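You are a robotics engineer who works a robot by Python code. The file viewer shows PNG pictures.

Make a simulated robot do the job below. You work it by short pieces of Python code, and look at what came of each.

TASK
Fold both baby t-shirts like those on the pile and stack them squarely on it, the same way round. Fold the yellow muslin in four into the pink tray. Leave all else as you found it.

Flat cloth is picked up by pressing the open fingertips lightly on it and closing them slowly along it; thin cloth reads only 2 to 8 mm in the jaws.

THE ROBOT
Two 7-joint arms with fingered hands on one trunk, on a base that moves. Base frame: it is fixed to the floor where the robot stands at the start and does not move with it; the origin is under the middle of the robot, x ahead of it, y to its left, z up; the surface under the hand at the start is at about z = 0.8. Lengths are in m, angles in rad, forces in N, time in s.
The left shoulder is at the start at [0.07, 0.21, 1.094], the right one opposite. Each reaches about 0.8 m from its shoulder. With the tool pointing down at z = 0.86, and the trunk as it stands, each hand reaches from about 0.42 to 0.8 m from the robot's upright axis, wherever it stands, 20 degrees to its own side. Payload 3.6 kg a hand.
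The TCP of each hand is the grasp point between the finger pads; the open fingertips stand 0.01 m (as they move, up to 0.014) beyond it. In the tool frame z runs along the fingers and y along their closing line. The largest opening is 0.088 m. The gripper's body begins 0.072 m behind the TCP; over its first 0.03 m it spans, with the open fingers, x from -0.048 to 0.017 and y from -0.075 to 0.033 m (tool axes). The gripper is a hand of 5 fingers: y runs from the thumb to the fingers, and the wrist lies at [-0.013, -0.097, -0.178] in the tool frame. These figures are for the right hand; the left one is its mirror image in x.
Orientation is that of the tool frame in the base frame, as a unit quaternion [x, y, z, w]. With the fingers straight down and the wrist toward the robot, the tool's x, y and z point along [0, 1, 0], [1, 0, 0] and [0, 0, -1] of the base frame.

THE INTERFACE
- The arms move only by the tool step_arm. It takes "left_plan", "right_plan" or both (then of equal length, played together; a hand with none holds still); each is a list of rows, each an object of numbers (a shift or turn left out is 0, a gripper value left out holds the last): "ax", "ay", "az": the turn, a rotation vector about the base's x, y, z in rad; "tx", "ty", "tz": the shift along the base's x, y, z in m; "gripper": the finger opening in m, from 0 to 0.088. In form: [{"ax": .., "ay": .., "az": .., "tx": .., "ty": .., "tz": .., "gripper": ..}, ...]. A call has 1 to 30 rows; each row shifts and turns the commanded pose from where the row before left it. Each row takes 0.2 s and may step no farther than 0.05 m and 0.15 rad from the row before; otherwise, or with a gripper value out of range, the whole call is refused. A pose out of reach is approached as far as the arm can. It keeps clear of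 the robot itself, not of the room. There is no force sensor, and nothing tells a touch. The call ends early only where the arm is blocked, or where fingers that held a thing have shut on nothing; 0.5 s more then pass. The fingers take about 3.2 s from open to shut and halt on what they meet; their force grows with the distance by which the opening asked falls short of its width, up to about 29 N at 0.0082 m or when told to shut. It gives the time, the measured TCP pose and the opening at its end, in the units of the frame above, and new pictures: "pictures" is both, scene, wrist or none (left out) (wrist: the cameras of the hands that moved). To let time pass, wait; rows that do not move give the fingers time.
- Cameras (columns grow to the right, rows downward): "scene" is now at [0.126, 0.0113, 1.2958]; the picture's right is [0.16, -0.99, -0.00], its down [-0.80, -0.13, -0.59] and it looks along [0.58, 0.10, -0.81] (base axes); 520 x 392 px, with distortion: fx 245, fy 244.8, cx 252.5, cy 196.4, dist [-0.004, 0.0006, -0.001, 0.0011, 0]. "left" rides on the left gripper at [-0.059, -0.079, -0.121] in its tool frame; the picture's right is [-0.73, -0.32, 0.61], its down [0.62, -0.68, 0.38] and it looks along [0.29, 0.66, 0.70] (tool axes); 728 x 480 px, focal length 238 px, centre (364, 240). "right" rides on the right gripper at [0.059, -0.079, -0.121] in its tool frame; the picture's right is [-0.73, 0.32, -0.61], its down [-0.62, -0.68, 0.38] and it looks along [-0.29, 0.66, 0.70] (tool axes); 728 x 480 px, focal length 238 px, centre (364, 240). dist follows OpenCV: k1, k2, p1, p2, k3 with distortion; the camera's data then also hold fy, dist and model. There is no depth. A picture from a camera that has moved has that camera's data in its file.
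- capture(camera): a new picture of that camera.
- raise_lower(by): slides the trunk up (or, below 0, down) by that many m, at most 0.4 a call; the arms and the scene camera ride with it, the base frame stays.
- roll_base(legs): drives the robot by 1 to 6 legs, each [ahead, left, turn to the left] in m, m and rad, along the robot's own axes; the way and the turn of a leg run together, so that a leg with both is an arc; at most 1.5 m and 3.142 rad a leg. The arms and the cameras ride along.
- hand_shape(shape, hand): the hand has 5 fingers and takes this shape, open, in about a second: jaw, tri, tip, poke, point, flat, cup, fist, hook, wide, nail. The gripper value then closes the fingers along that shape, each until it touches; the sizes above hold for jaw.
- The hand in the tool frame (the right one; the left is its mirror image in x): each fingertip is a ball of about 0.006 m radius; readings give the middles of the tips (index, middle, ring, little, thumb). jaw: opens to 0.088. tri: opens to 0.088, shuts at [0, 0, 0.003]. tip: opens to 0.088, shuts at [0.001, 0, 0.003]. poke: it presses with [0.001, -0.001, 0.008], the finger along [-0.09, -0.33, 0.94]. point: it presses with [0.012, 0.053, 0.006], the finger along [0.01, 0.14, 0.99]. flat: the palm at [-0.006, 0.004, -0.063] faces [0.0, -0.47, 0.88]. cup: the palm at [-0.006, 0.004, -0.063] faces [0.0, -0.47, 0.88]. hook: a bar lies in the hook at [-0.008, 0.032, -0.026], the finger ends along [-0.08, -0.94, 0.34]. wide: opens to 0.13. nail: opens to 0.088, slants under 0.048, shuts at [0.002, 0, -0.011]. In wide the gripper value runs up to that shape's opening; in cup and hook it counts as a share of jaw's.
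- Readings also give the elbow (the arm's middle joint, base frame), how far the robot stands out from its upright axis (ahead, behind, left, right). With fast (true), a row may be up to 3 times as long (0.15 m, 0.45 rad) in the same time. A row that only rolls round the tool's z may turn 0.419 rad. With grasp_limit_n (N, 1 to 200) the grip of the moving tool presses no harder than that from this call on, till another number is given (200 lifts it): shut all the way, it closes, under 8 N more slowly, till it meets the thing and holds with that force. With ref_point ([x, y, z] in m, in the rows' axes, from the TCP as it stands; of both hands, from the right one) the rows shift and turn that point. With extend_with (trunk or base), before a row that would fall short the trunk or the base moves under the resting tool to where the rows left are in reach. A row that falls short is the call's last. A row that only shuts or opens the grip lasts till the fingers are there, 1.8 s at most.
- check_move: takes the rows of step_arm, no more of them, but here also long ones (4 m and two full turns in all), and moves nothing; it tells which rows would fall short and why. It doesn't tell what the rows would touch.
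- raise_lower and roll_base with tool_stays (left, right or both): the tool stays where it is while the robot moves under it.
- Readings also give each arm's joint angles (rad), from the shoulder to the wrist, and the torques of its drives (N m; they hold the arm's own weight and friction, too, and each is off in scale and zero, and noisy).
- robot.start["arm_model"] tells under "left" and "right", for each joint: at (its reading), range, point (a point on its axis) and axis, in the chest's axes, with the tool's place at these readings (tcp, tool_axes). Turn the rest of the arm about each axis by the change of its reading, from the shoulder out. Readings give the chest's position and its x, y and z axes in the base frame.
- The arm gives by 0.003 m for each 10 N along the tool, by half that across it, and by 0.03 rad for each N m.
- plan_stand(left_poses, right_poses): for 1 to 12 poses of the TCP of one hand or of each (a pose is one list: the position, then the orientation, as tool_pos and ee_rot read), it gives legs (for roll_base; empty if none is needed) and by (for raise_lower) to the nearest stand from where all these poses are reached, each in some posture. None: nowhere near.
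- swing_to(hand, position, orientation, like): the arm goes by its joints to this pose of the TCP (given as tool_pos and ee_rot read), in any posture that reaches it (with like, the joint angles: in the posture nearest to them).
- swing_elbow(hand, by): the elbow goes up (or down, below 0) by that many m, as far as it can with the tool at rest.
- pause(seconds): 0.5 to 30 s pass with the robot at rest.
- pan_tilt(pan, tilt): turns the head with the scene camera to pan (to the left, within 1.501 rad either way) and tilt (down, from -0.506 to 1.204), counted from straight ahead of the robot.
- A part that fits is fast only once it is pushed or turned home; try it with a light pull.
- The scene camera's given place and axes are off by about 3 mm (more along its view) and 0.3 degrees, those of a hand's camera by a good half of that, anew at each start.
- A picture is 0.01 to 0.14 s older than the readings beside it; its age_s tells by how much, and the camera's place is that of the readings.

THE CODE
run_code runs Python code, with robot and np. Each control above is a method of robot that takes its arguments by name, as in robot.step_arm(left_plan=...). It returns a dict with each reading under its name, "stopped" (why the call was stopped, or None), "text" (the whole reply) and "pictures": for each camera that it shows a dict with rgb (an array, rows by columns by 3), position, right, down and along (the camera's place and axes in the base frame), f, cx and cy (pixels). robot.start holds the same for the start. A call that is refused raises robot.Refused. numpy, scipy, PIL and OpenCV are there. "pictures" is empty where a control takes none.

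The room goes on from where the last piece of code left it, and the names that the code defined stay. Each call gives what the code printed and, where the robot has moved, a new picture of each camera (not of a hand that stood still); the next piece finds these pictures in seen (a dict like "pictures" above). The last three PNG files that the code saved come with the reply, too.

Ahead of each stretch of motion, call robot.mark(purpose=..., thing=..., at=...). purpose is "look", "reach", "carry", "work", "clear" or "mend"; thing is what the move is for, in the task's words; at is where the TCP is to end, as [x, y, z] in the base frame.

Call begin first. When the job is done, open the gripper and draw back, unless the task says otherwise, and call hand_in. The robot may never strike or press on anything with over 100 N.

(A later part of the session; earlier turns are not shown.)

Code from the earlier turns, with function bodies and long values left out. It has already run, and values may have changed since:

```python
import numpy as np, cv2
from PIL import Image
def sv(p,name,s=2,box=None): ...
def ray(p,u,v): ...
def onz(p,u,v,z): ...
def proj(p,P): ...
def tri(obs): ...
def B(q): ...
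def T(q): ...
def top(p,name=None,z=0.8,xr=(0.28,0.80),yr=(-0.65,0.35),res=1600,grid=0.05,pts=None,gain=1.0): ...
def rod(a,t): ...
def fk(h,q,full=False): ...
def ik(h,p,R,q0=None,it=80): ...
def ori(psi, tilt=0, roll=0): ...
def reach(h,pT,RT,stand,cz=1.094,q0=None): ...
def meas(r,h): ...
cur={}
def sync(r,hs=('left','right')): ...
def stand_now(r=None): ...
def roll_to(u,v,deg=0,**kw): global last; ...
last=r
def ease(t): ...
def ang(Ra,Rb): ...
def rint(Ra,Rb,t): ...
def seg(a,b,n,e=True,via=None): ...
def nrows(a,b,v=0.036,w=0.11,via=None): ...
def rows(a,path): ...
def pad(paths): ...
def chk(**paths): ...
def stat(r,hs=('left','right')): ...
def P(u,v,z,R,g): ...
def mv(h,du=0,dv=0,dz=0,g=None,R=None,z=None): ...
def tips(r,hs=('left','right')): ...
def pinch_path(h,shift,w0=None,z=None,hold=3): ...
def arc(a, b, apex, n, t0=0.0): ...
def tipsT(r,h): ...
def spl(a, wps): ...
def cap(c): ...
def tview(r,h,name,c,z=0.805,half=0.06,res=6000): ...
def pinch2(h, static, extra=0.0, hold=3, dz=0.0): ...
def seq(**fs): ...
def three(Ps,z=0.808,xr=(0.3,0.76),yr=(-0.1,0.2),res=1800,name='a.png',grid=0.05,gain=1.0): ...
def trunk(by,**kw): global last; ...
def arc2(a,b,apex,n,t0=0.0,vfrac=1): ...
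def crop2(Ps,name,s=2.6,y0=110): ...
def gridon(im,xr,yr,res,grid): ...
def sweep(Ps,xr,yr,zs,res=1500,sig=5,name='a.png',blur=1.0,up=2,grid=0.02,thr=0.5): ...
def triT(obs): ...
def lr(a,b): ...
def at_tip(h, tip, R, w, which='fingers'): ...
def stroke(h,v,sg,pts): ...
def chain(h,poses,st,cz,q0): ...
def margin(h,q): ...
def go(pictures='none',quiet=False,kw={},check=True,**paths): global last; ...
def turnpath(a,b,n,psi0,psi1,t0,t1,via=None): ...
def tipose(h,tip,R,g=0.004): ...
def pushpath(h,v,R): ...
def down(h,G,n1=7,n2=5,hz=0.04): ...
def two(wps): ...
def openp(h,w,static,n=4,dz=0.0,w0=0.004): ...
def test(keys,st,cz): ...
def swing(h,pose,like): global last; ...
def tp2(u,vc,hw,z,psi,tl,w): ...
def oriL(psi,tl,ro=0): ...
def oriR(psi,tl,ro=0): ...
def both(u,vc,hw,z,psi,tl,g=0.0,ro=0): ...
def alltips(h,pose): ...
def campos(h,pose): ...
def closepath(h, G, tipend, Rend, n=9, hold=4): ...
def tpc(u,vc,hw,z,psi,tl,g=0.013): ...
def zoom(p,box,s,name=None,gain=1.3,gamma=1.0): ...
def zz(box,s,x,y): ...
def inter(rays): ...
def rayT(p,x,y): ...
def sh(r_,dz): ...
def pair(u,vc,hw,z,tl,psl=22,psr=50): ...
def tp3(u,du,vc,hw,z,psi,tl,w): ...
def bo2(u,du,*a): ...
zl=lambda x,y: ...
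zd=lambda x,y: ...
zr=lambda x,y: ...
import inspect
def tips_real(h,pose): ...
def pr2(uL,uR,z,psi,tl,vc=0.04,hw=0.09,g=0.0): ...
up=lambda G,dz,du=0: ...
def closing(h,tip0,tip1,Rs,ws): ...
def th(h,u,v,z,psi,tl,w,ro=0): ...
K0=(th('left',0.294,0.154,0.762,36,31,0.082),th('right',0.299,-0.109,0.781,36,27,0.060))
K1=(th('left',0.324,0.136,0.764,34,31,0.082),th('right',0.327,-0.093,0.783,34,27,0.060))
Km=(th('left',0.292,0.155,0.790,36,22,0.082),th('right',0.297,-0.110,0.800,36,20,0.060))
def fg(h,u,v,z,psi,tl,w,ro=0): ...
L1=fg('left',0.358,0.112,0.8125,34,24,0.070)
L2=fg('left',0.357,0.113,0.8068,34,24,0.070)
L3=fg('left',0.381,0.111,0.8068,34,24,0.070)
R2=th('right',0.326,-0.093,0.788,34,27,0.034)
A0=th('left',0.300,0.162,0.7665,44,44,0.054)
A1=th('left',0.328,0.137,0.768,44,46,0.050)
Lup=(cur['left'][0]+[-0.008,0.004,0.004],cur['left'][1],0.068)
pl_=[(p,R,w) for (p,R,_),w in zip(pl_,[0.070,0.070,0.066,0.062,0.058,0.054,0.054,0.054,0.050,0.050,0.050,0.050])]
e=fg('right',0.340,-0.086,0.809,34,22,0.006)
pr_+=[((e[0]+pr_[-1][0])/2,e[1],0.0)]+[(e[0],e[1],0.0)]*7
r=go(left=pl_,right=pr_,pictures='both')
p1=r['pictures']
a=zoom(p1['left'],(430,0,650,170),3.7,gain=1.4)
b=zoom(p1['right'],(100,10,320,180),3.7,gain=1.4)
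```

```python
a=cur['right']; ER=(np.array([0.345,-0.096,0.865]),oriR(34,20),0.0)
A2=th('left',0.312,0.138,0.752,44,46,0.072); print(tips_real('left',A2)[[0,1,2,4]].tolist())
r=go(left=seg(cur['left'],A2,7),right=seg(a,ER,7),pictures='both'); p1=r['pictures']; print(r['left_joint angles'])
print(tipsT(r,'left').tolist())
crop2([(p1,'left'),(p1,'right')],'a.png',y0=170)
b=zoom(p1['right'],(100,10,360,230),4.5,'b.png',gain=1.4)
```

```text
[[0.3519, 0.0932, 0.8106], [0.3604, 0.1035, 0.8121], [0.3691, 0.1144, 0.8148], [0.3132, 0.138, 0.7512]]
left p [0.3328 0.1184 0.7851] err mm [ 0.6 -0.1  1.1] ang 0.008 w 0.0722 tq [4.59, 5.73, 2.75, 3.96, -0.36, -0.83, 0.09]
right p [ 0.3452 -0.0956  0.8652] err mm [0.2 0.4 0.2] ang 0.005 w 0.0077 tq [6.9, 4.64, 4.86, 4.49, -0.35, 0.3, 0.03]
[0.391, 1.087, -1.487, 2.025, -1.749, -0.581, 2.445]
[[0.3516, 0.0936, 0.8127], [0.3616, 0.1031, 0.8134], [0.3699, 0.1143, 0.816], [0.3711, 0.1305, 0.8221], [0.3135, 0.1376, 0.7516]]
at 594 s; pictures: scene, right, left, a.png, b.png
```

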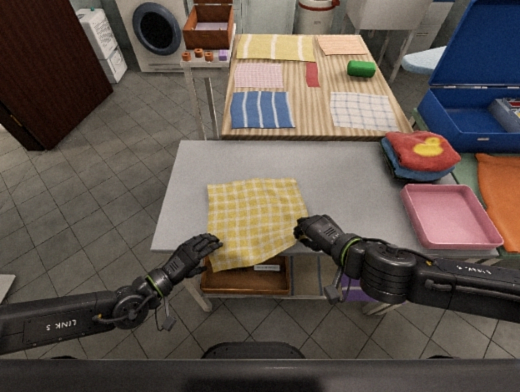

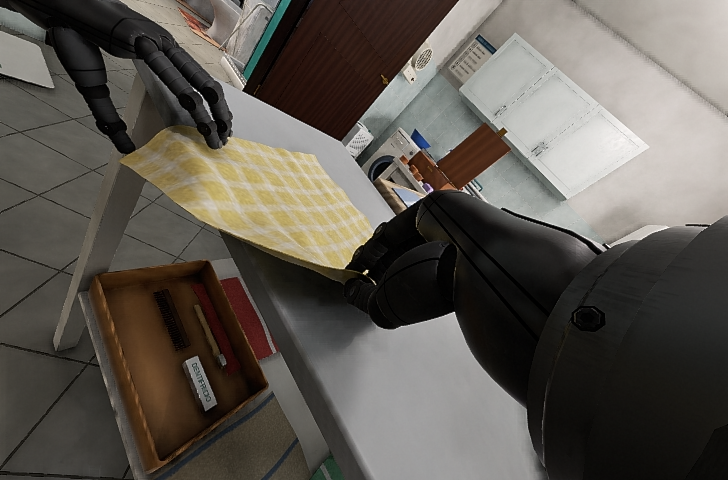

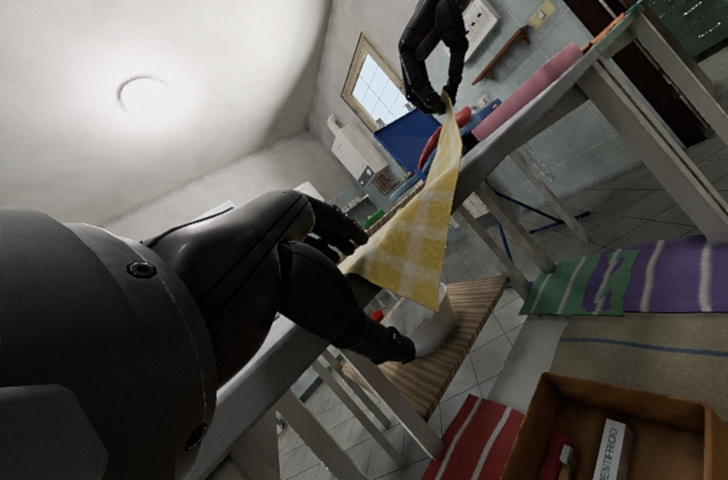

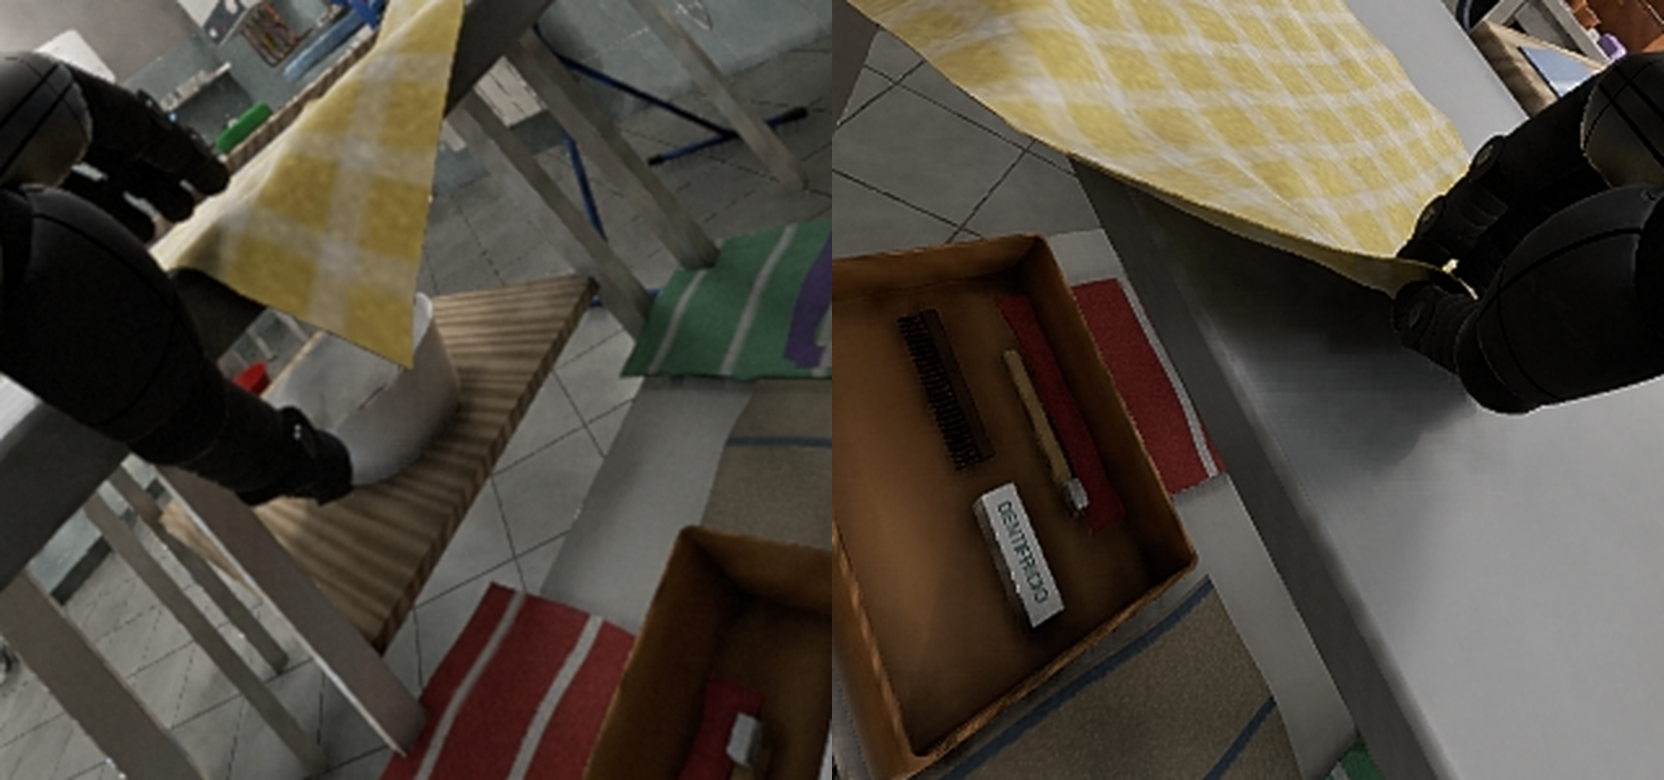

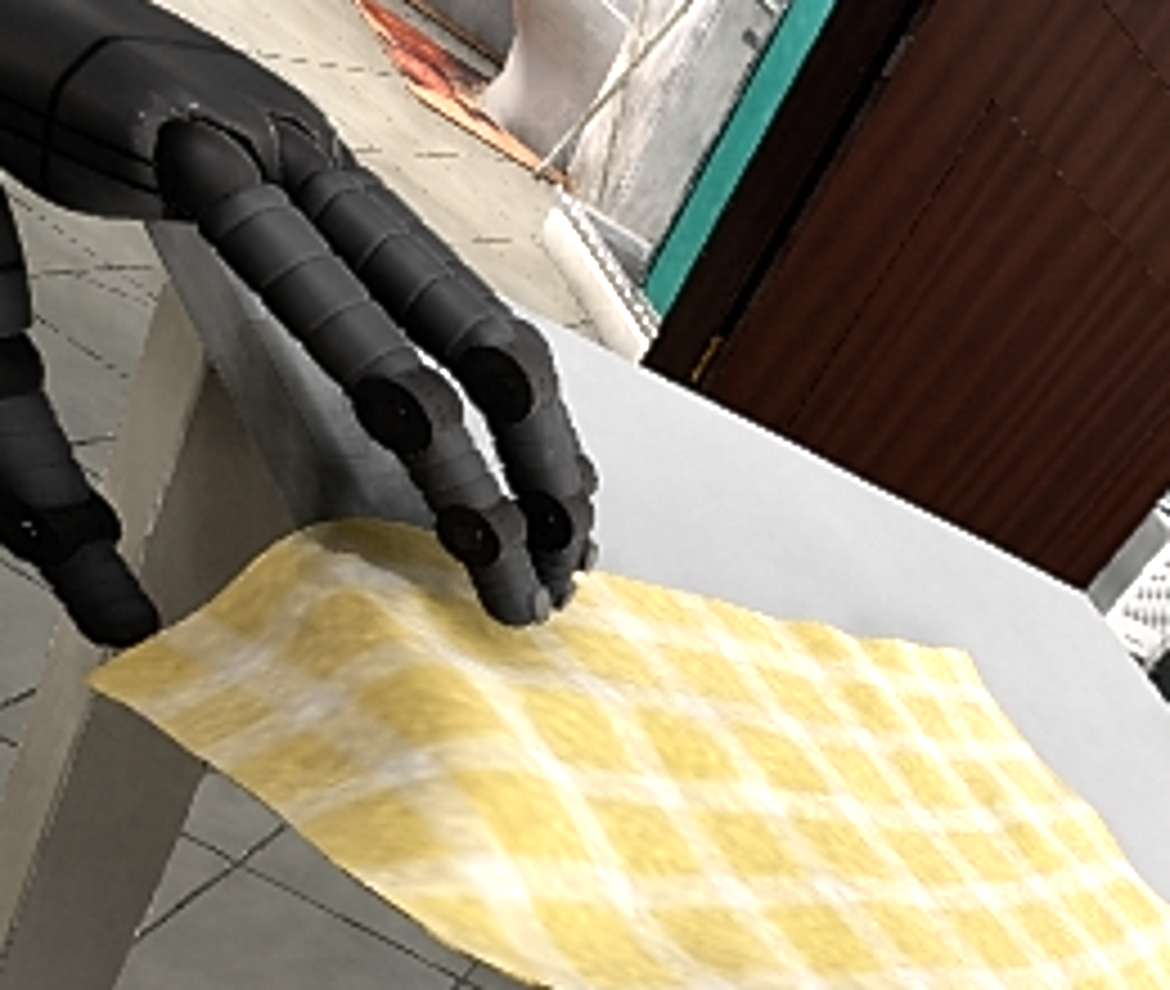

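```python
L,Rr=p1['left'],p1['right']
print('A',triT([(L,280+412/2.6,170+368/2.6),(Rr,100+88/4.5,10+683/4.5)]))
print('x11',triT([(L,280+335/2.6,170+268/2.6),(Rr,100+255/4.5,10+660/4.5)]))
print('x12',triT([(L,280+352/2.6,170+165/2.6),(Rr,100+318/4.5,10+705/4.5)]))
print('edge stripe2',triT([(L,280+205/2.6,170+270/2.6),(Rr,100+300/4.5,10+533/4.5)]))
```

```text
A (array([0.302 , 0.1118, 0.7542]), np.float64(0.3))
x11 (array([0.3194, 0.1003, 0.7762]), np.float64(0.8))
x12 (array([0.3192, 0.0756, 0.7899]), np.float64(1.0))
edge stripe2 (array([0.3285, 0.1216, 0.7951]), np.float64(1.7))
at 594 s; pictures: none, as the robot has not moved
```

```python
B1=th('left',0.325,0.134,0.752,56,45,0.072); B2=th('left',0.326,0.101,0.757,60,44,0.072)
for q in (B1,B2): print(tips_real('left',q).tolist())
r=go(left=spl(cur['left'],[(B1,4),(B2,4)]),pictures='both'); p1=r['pictures']; print(r['left_joint angles'])
pr=cap('right')
print(tipsT(r,'left').tolist())
a=zoom(p1['left'],(300,180,560,400),3.2,gain=1.4); b=zoom(pr,(60,30,320,250),3.2,gain=1.4)
Image.fromarray(np.hstack([a,b])).save('b.png')
```

```text
[[0.3553, 0.0811, 0.8096], [0.3657, 0.0893, 0.8111], [0.3766, 0.0982, 0.8138], [0.3842, 0.1114, 0.8211], [0.3261, 0.1337, 0.7512]]
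[[0.353, 0.0452, 0.8135], [0.364, 0.0527, 0.8151], [0.3755, 0.0607, 0.8178], [0.384, 0.0733, 0.8252], [0.3271, 0.1007, 0.7561]]
left p [0.341 0.076 0.789] err mm [0.4 0.3 1. ] ang 0.007 w 0.0722 tq [7.03, 4.24, 3.48, 3.79, -0.16, -0.96, 0.06]
[0.637, 1.012, -1.621, 1.953, -2.094, -0.391, 2.84]
[[0.3526, 0.0462, 0.8156], [0.3648, 0.0525, 0.8163], [0.3764, 0.0603, 0.8194], [0.3816, 0.0761, 0.8256], [0.3273, 0.1008, 0.7564]]
at 596 s; pictures: scene, left, b.png
```

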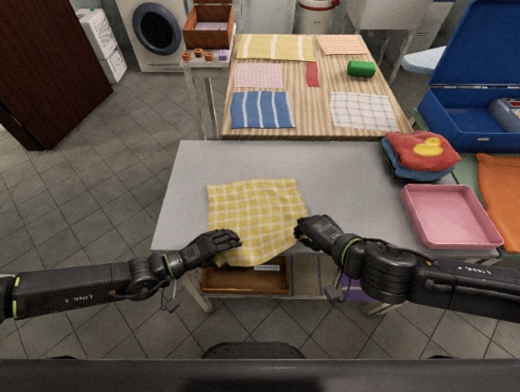

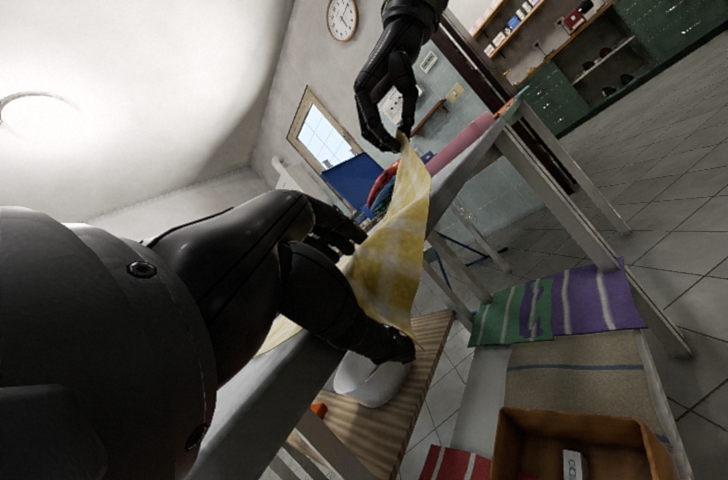

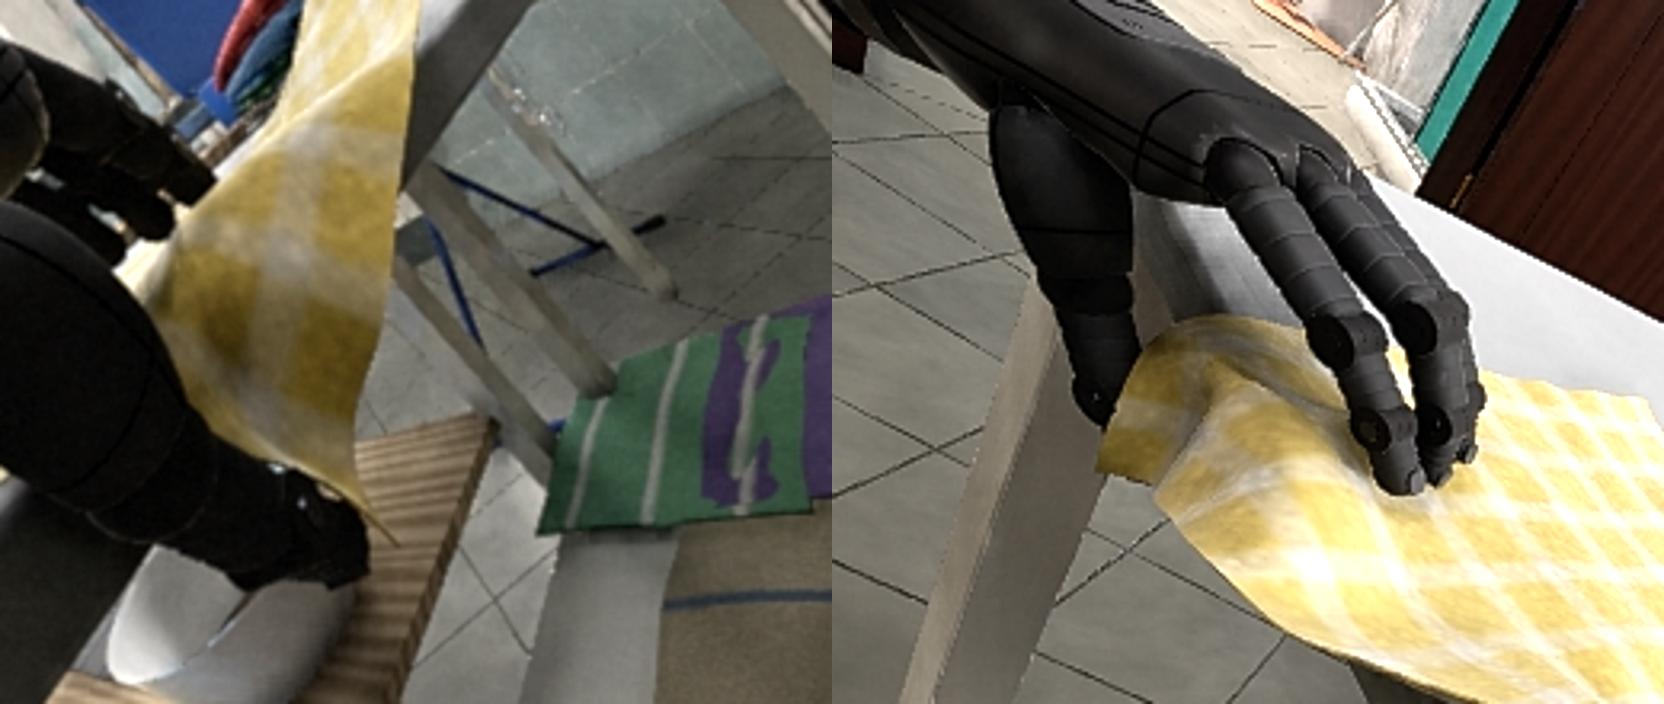

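```python
L=p1['left']
print('A',triT([(L,425,351),(pr,142.8,176.9)]))
print('edge at stripe',triT([(L,300+262/3.2,180+462/3.2),(pr,60+(1118-832)/3.2,30+400/3.2)]))
for q in tipsT(last,'left')[[4]]:
    print(proj(L,B(q)),proj(pr,B(q)))
print(robot.start['arm_model']['left'].keys() if isinstance(robot.start['arm_model']['left'],dict) else '')
m=robot.start['arm_model']['left']
print([j['range'] for j in m['joints']] if 'joints' in m else m)
```

```text
A (array([0.3153, 0.0986, 0.7523]), np.float64(0.6))
edge at stripe (array([0.3173, 0.1044, 0.7763]), np.float64(4.8))
[402.87819242 350.98863707] [159.7276245  173.94550268]
dict_keys(['at', 'range', 'point', 'axis', 'slides', 'tcp', 'tool_axes'])
{'at': [2.19318, 0.65834, -1.9635, 1.82719, 1.44286, -1.18298, 1.19887], 'range': [[-1.15192, 2.96706], [-0.40143, 2.56563], [-2.56563, 2.56563], [0.03491, 2.51327], [-2.86234, 2.86234], [-1.41372, 1.41372], [-3.00197, 3.00197]], 'point': [[0.067, 0.1427, 0.0003], [0.067, 0.2107, 0.0003], [0.1261, 0.267, 0.0428], [0.2837, 0.3771, 0.1428], [0.3531, 0.3086, 0.1469], [0.4516, 0.1379, 0.1276], [0.4848, 0.1379, 0.0838]], 'axis': [[0.0, -1.0, 0.0003], [-0.5852, 0.0003, 0.8109], [-0.6414, -0.612, -0.4627], [0.3508, 0.3024, -0.8863], [-0.4973, 0.8621, 0.0973], [-0.7422, -0.3647, -0.5622], [-0.6039, 0.0003, 0.7971]], 'slides': [False, False, False, False, False, False, False], 'tcp': [0.5489, 0.1252, -0.0499], 'tool_axes': [[-0.0009, 1.0, -0.0011], [1.0, 0.0009, 0.0026], [0.0026, -0.0011, -1.0]]}
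at 596 s; pictures: none, as the robot has not moved
```

```python
keys=[(0.327,0.101,0.757,60,44,0.072),(0.323,0.091,0.774,58,42,0.052),(0.314,0.087,0.793,56,38,0.030),(0.311,0.088,0.804,54,34,0.012)]
K=np.array(keys); path=[]
for t in np.linspace(0,3,13)[1:]:
    k=[np.interp(t,range(4),K[:,i]) for i in range(6)]; path.append(th('left',*k))
e=th('left',0.311,0.088,0.808,54,33,0.006); path[-1]=(path[-1][0],path[-1][1],0.0128); path+=[(e[0],e[1],0.0)]*5
print(min(tips_real('left',q)[:4,2].min() for q in path))
r=go(left=path,pictures='both'); p1=r['pictures']; print(r['left_joint angles'])
pr=cap('right')
print(tipsT(r,'left').tolist())
a=zoom(p1['left'],(300,180,560,400),3.2,gain=1.4); b=zoom(pr,(60,10,320,230),3.2,gain=1.4)
Image.fromarray(np.hstack([a,b])).save('b.png')
```

```text
0.8138
left p [0.3155 0.0823 0.8153] err mm [ 0.4 -0.1  0.4] ang 0.007 w 0.0 tq [5.64, 5.13, 3.29, 4.06, -0.21, -0.23, 0.03]
[0.609, 1.115, -1.564, 2.246, -0.873, -0.316, 1.651]
[[0.3108, 0.0756, 0.8131], [0.3239, 0.0837, 0.8124], [0.3341, 0.0963, 0.8146], [0.3398, 0.1075, 0.824], [0.3138, 0.0865, 0.8088]]
at 600 s; pictures: scene, left, b.png
```

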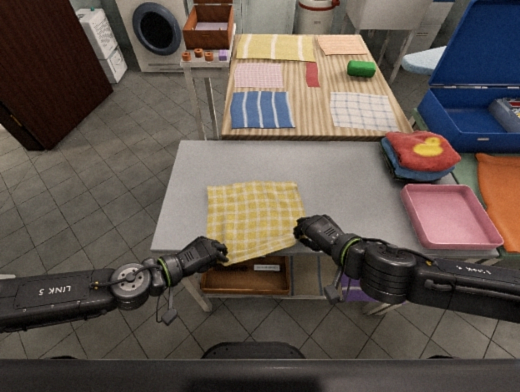

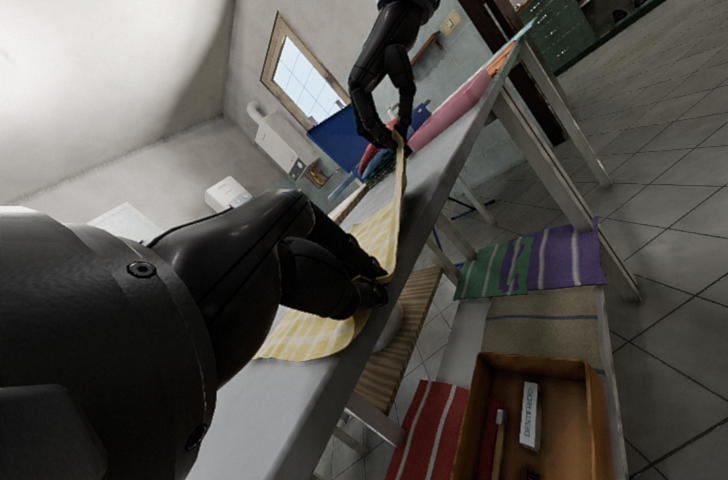

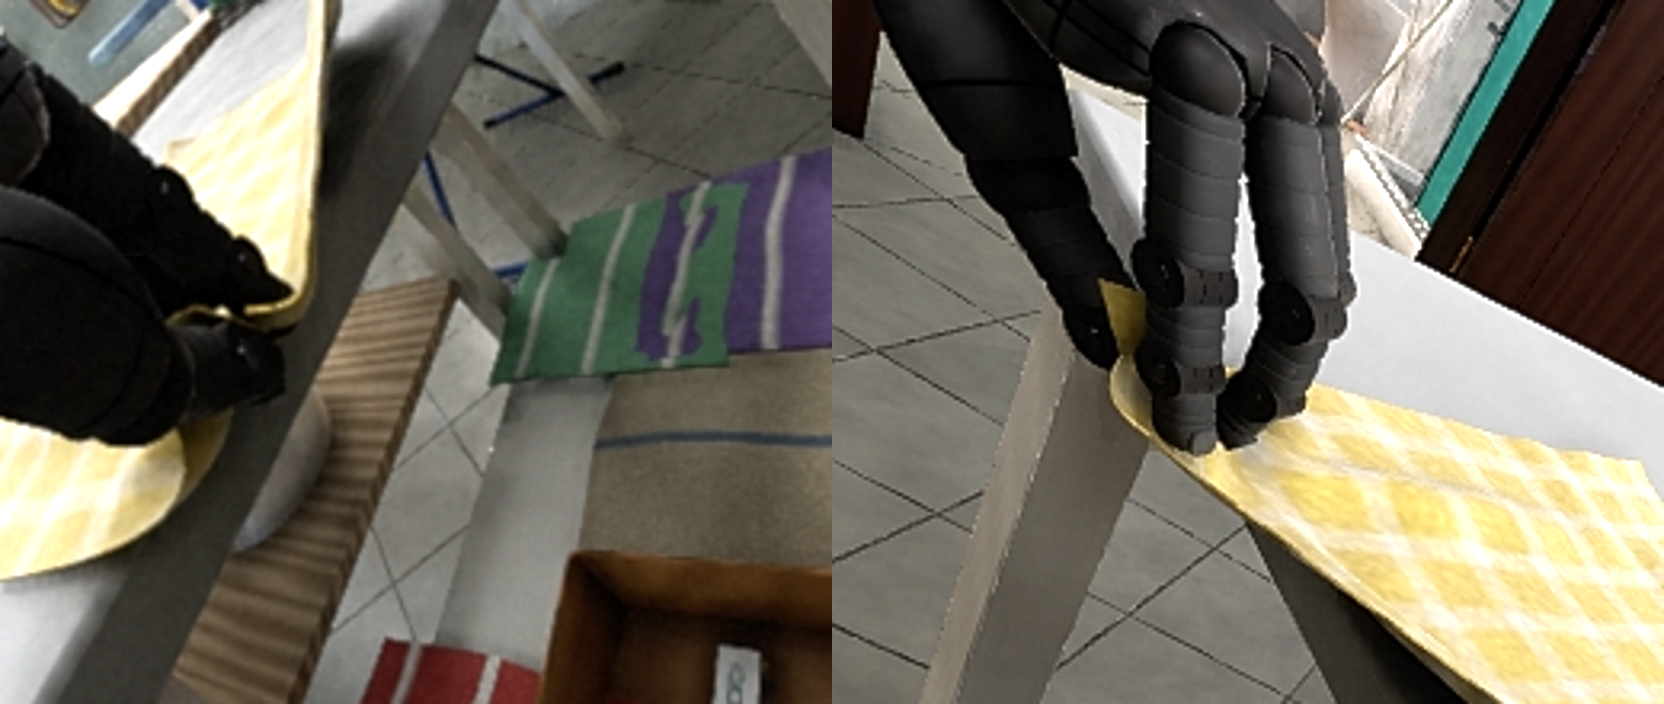

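```python
H_=both(0.63,0.005,0.098,1.085,40,18)
m1=(P(0.36,0.096,0.885,oriL(48,24),0.0),P(0.37,-0.096,0.90,oriR(36,20),0.0))
m2=both(0.48,0.003,0.098,1.01,42,18)
robot.mark(purpose='work',thing='yellow muslin',at=B(H_[1][0]).tolist())
r=go(**two([(m1,6),(m2,7),(H_,8)]),pictures='both'); p1=r['pictures']; print(r['left_joint angles'],r['right_joint angles'])
sv(p1['scene'],'a.png',3,(130,20,390,240))
```

```text
left p [0.6301 0.1018 1.0871] err mm [ 0.1 -1.2  2.1] ang 0.010 w 0.0 tq [15.34, 0.24, 5.19, -2.0, -0.37, 0.26, -0.04]
right p [ 0.6303 -0.0925  1.086 ] err mm [0.3 0.5 1. ] ang 0.007 w 0.0077 tq [15.9, 0.72, 7.27, 0.27, -0.46, 0.46, -0.01]
[1.909, 0.634, -1.897, 1.452, 1.798, -0.524, 0.077] [1.485, 0.71, -1.244, 1.497, 1.396, -0.876, 0.098]
at 606 s; pictures: scene, right, left, a.png
```

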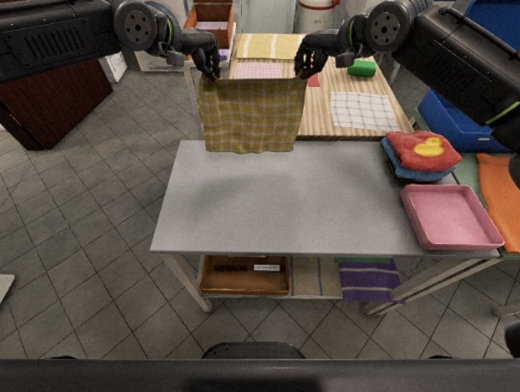

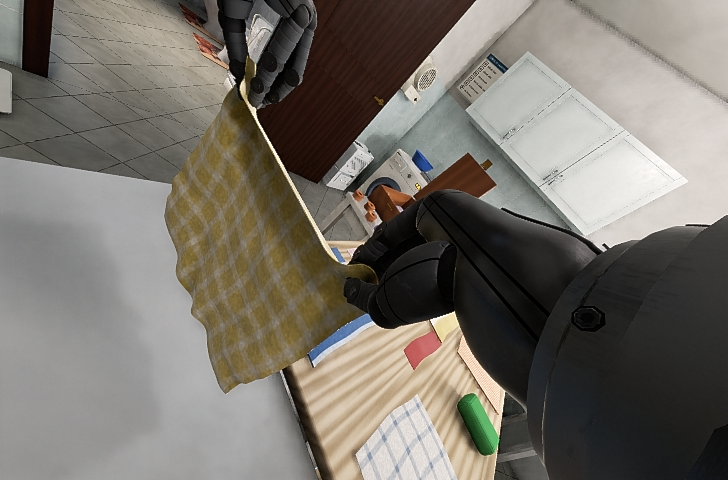

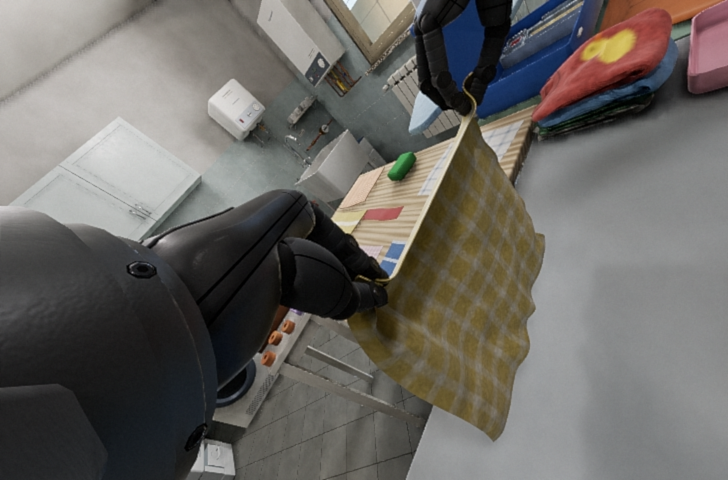

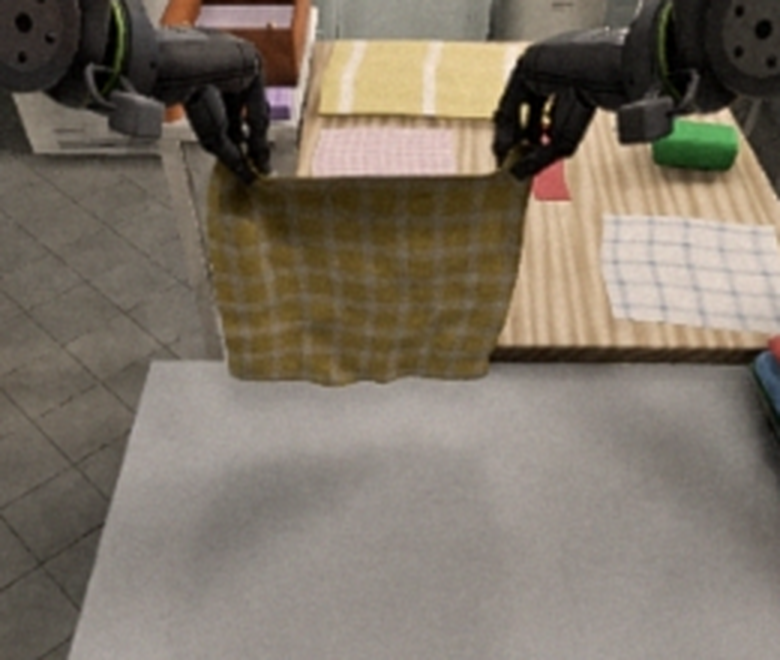

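```python
S,L,Rr=p1['scene'],p1['left'],p1['right']
print('D',triT([(S,130+231/3,20+375/3),(L,494,441),(Rr,165,214)]))
print('C',triT([(S,130+487/3,20+375/3),(Rr,225,393),(L,545,235)]))
a=zoom(L,(330,240,430,340),8,gain=1.5); b=zoom(Rr,(300,230,400,330),8,gain=1.5)
Image.fromarray(np.hstack([a,b])).save('b.png')
a=zoom(Rr,(200,30,300,130),8,gain=1.5); b=zoom(L,(420,50,520,150),8,gain=1.5)
Image.fromarray(np.hstack([a,b])).save('a.png')
top(S,'c.png',z=0.8,xr=(0.3,0.78),yr=(0.1,0.34),res=2000,grid=0.02)
```

```text
D (array([0.6307, 0.1511, 0.865 ]), np.float64(5.9))
C (array([ 0.6349, -0.0976,  0.8716]), np.float64(6.3))
at 606 s; pictures: b.png, a.png, c.png
```

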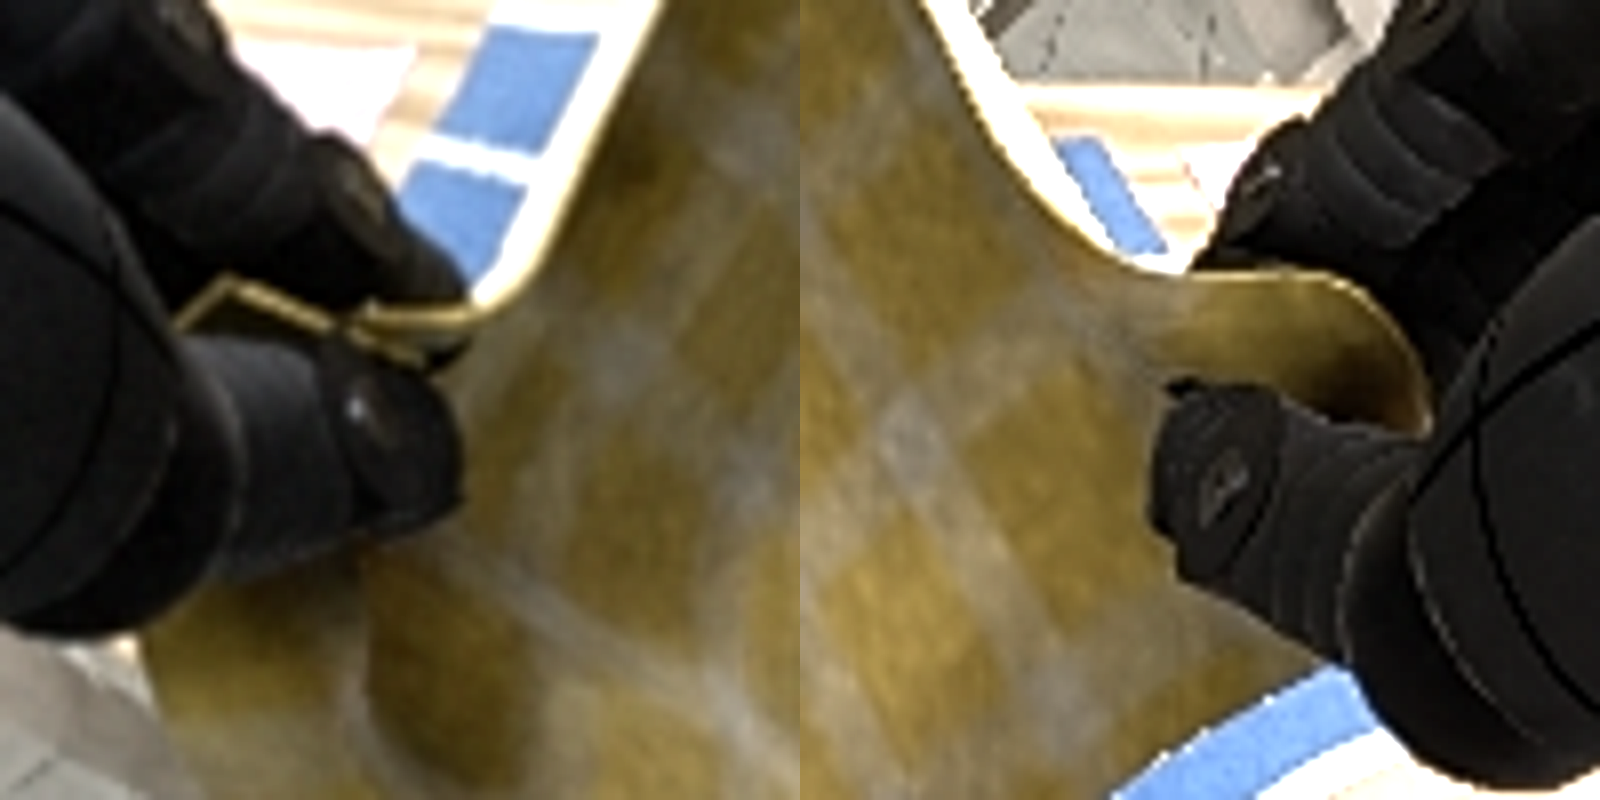

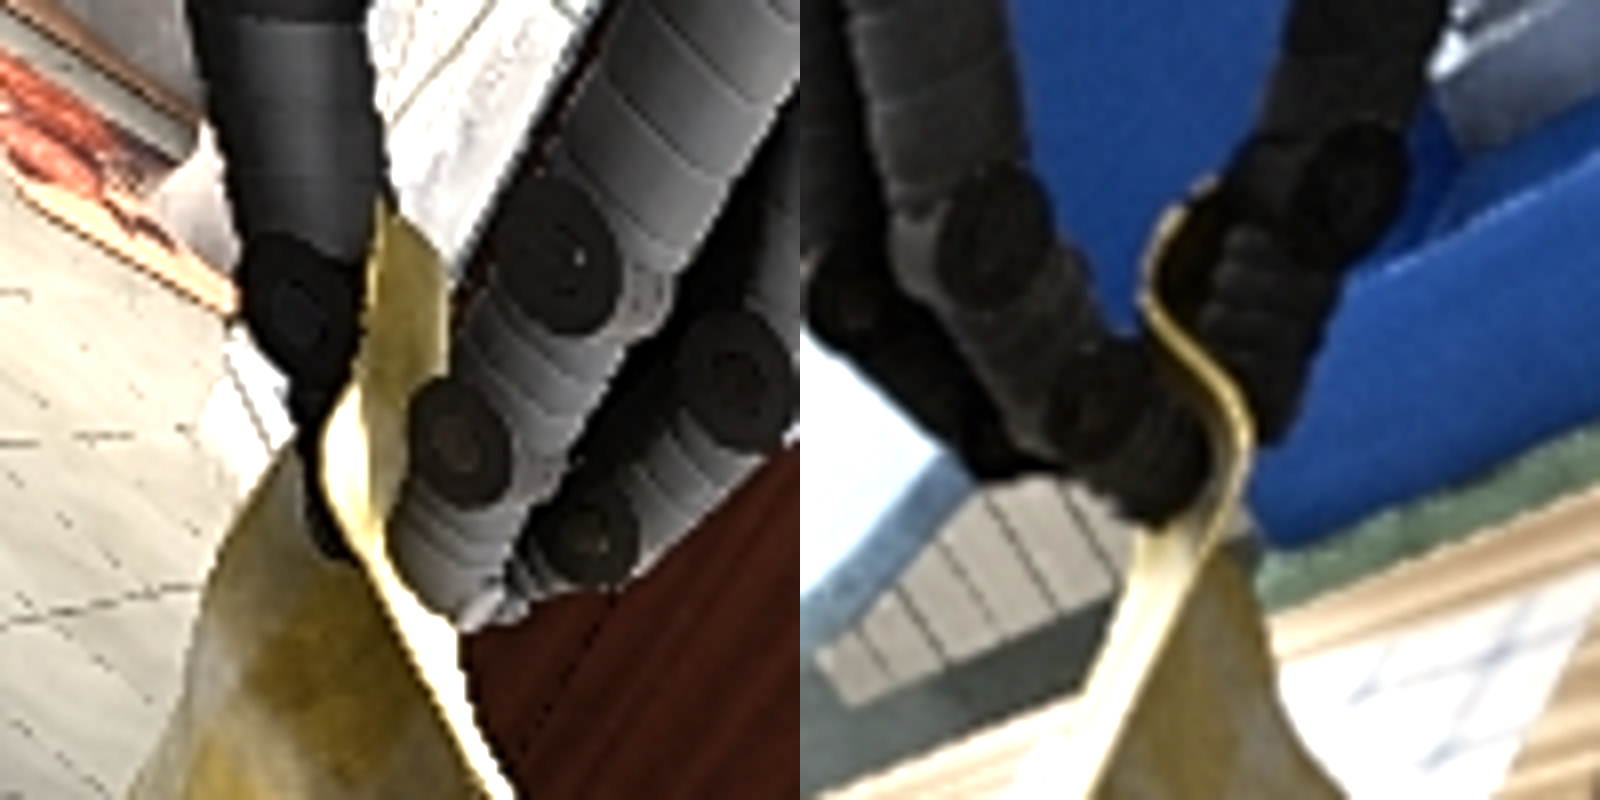

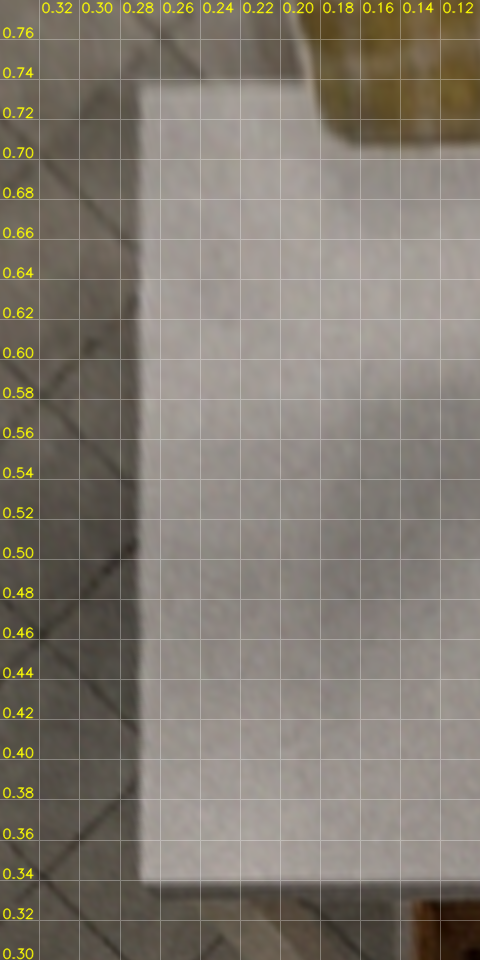

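```python
su,sv0,sa=stand_now()
robot.mark(purpose='carry',thing='yellow muslin',at=B(cur['right'][0]+[0,0.128,0]).tolist())
r=roll_to(su,sv0+0.128,sa)
print(cur['left'][0],cur['right'][0],r['left_grip_width'],r['right_grip_width'])
ps=cap('scene'); pl=cap('left'); pr=cap('right')
sv(ps,'a.png',3,(130,20,390,240))
```

```text
stand [-0.0284  0.1344  1.1459] None
[0.6303053  0.23056121 1.0865    ] [0.63105023 0.03629143 1.0857    ] 0.0 0.0077
at 609 s; pictures: scene, right, left, a.png
```

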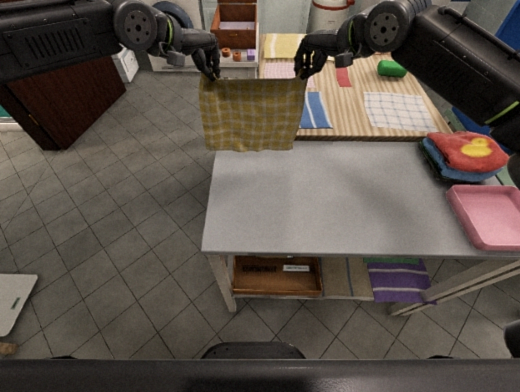

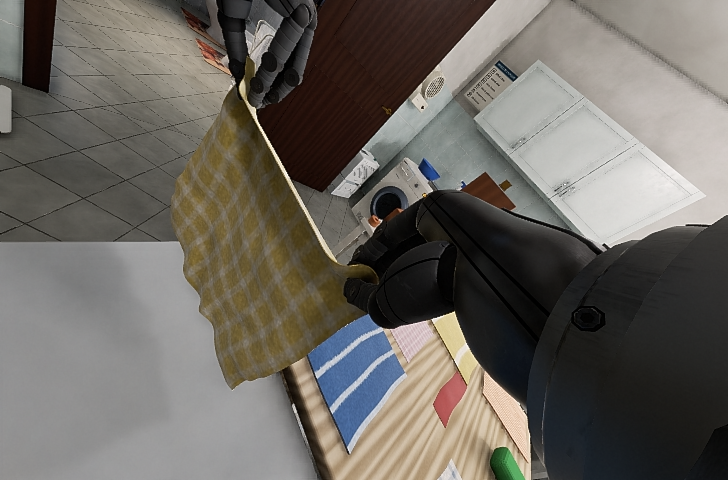

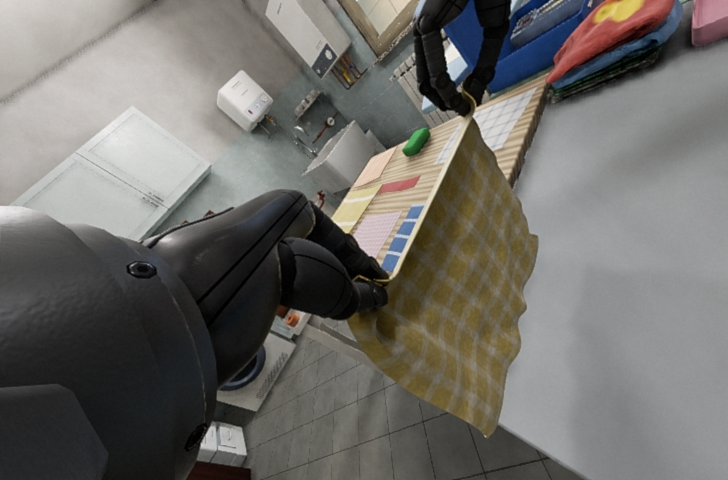

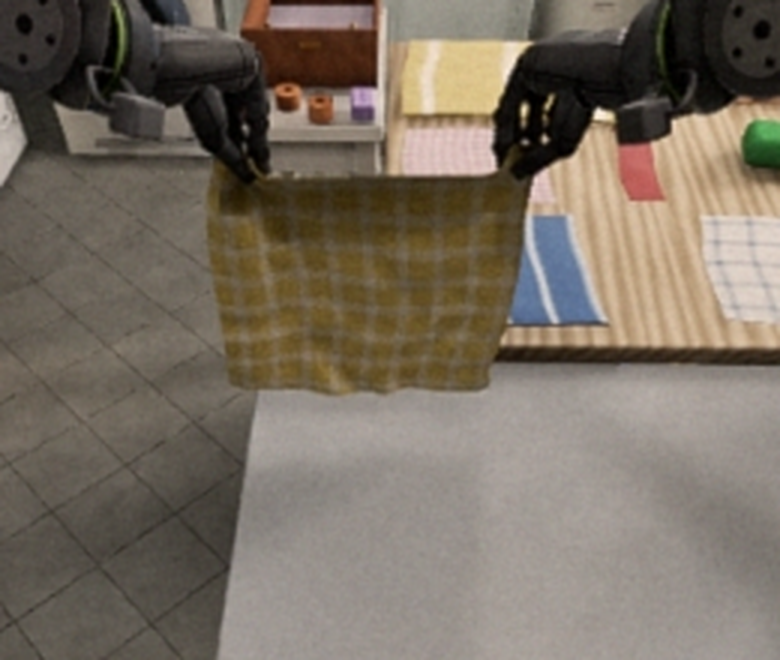

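```python
vc=0.1345; hw=0.097
w=[(both(0.635,vc,hw,1.04,40,18),4),(both(0.605,vc,hw,1.0,40,18),4),(both(0.535,vc,hw,0.95,40,18),5),(both(0.46,vc,hw,0.90,40,17),5),(both(0.42,vc,hw,0.878,40,16),4)]
robot.mark(purpose='work',thing='yellow muslin',at=B(w[-1][0][1][0]).tolist())
r=go(**two(w),pictures='both'); p1=r['pictures']; print(r['left_joint angles'],r['right_joint angles'])
three([p1['scene'],p1['left'],p1['right']],z=0.802,xr=(0.36,0.70),yr=(-0.04,0.34),res=1500,name='c.png',grid=0.05,gain=1.15)
```

```text
left p [0.4197 0.2299 0.8783] err mm [-0.3 -1.6  0.3] ang 0.003 w 0.0 tq [9.37, 2.41, 5.03, 1.57, -0.35, -0.25, -0.05]
right p [0.4197 0.0368 0.8779] err mm [-0.3 -0.7 -0.1] ang 0.007 w 0.0077 tq [8.67, 4.4, 5.91, 2.72, -0.29, 0.12, -0.06]
[1.304, 0.997, -1.81, 2.246, 0.318, -0.663, 1.11] [0.824, 1.059, -1.283, 2.274, 0.457, -0.74, 0.789]
at 614 s; pictures: scene, right, left, c.png
```

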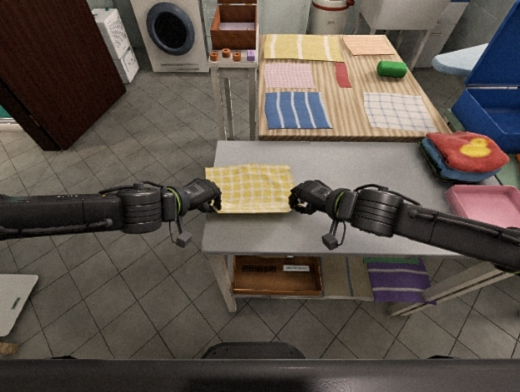

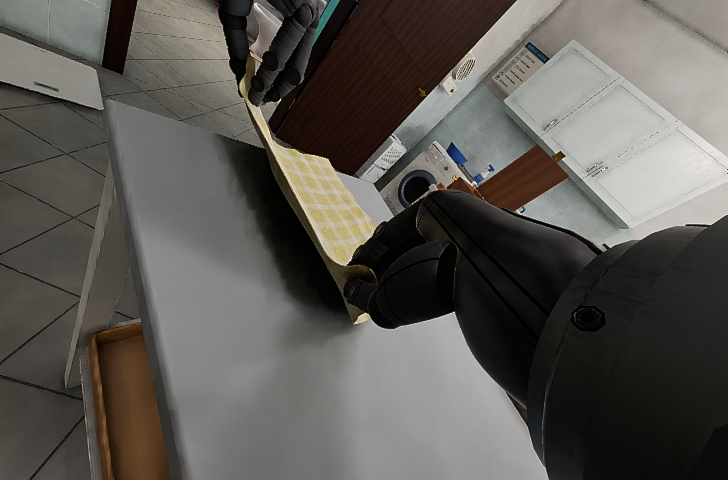

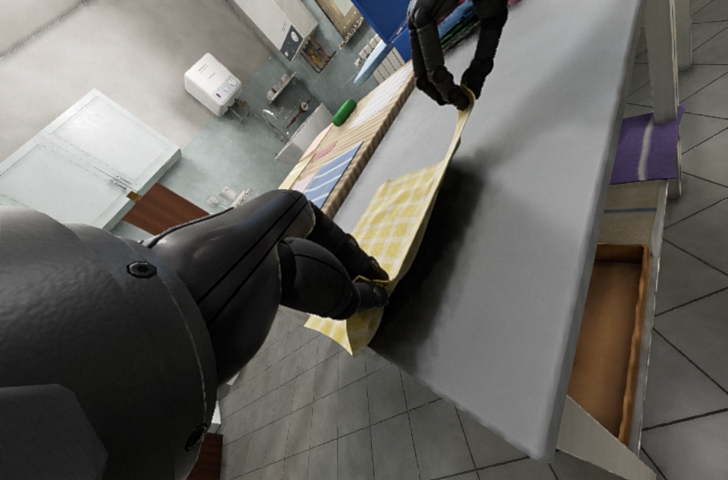

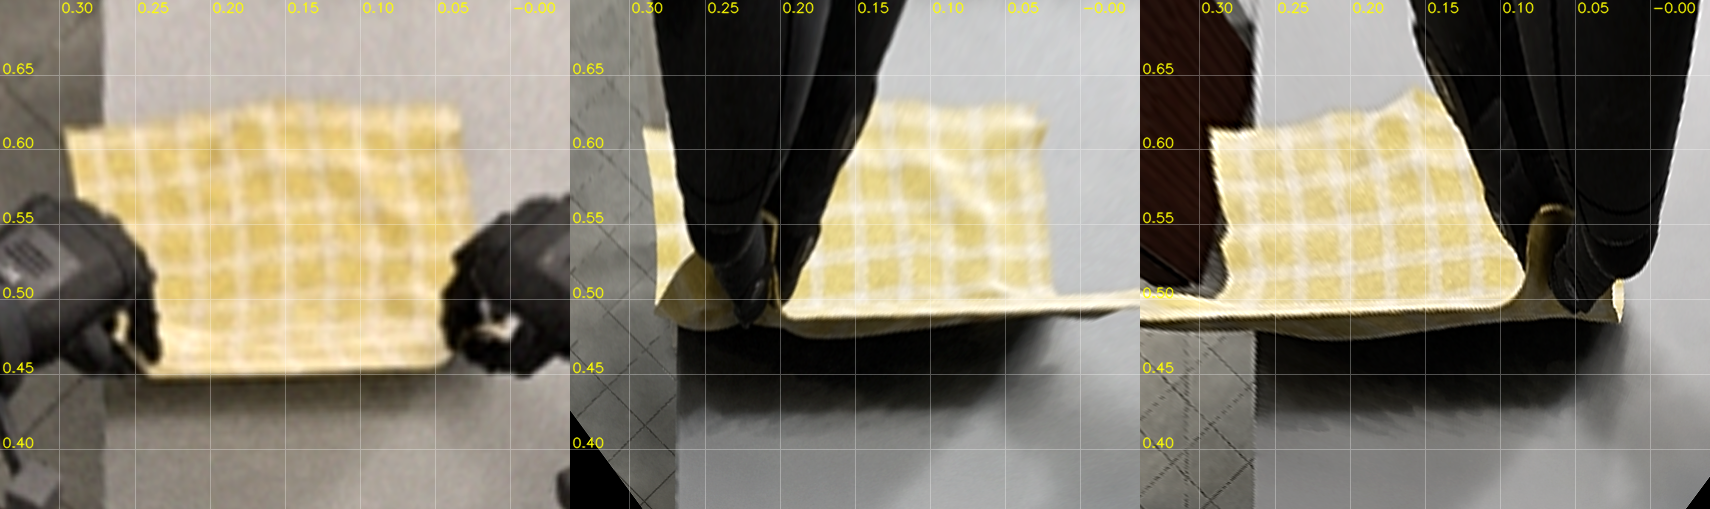

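```python
def pq(u,vc,z,psi,tl,sk=0.007,hw=0.097,g=0.0): return P(u-sk,vc+hw,z,oriL(psi,tl),g),P(u+sk,vc-hw,z,oriR(psi,tl),g)
w=[(pq(0.462,0.138,0.90,36,12,0.003),3),(pq(0.512,0.142,0.90,31,6,0.005),4),(pq(0.556,0.146,0.877,26,0),4),(pq(0.585,0.149,0.846,22,-6),3),(pq(0.597,0.150,0.821,20,-10),4)]
robot.mark(purpose='work',thing='yellow muslin',at=B(w[-1][0][1][0]).tolist())
r=go(**two(w),pictures='both'); p1=r['pictures']; print(r['left_joint angles'],r['right_joint angles'])
three([p1['scene'],p1['left'],p1['right']],z=0.806,xr=(0.44,0.68),yr=(-0.02,0.33),res=1650,name='c.png',grid=0.05,gain=1.15)
crop2([(p1,'left'),(p1,'right')],'a.png',y0=170)
```

```text
left p [0.5901 0.2448 0.8211] err mm [ 0.1 -2.2  0.1] ang 0.003 w 0.0 tq [15.7, 1.1, 3.98, -0.34, -0.37, -0.19, -0.07]
right p [0.6039 0.0522 0.8212] err mm [-0.1 -0.8  0.2] ang 0.007 w 0.0075 tq [16.36, 0.99, 6.18, 1.93, -0.49, 0.09, -0.02]
[1.468, 0.435, -1.911, 1.264, 1.293, -0.771, 0.644] [1.154, 0.419, -1.353, 1.21, 0.974, -1.045, 0.511]
at 618 s; pictures: scene, right, left, c.png, a.png
```

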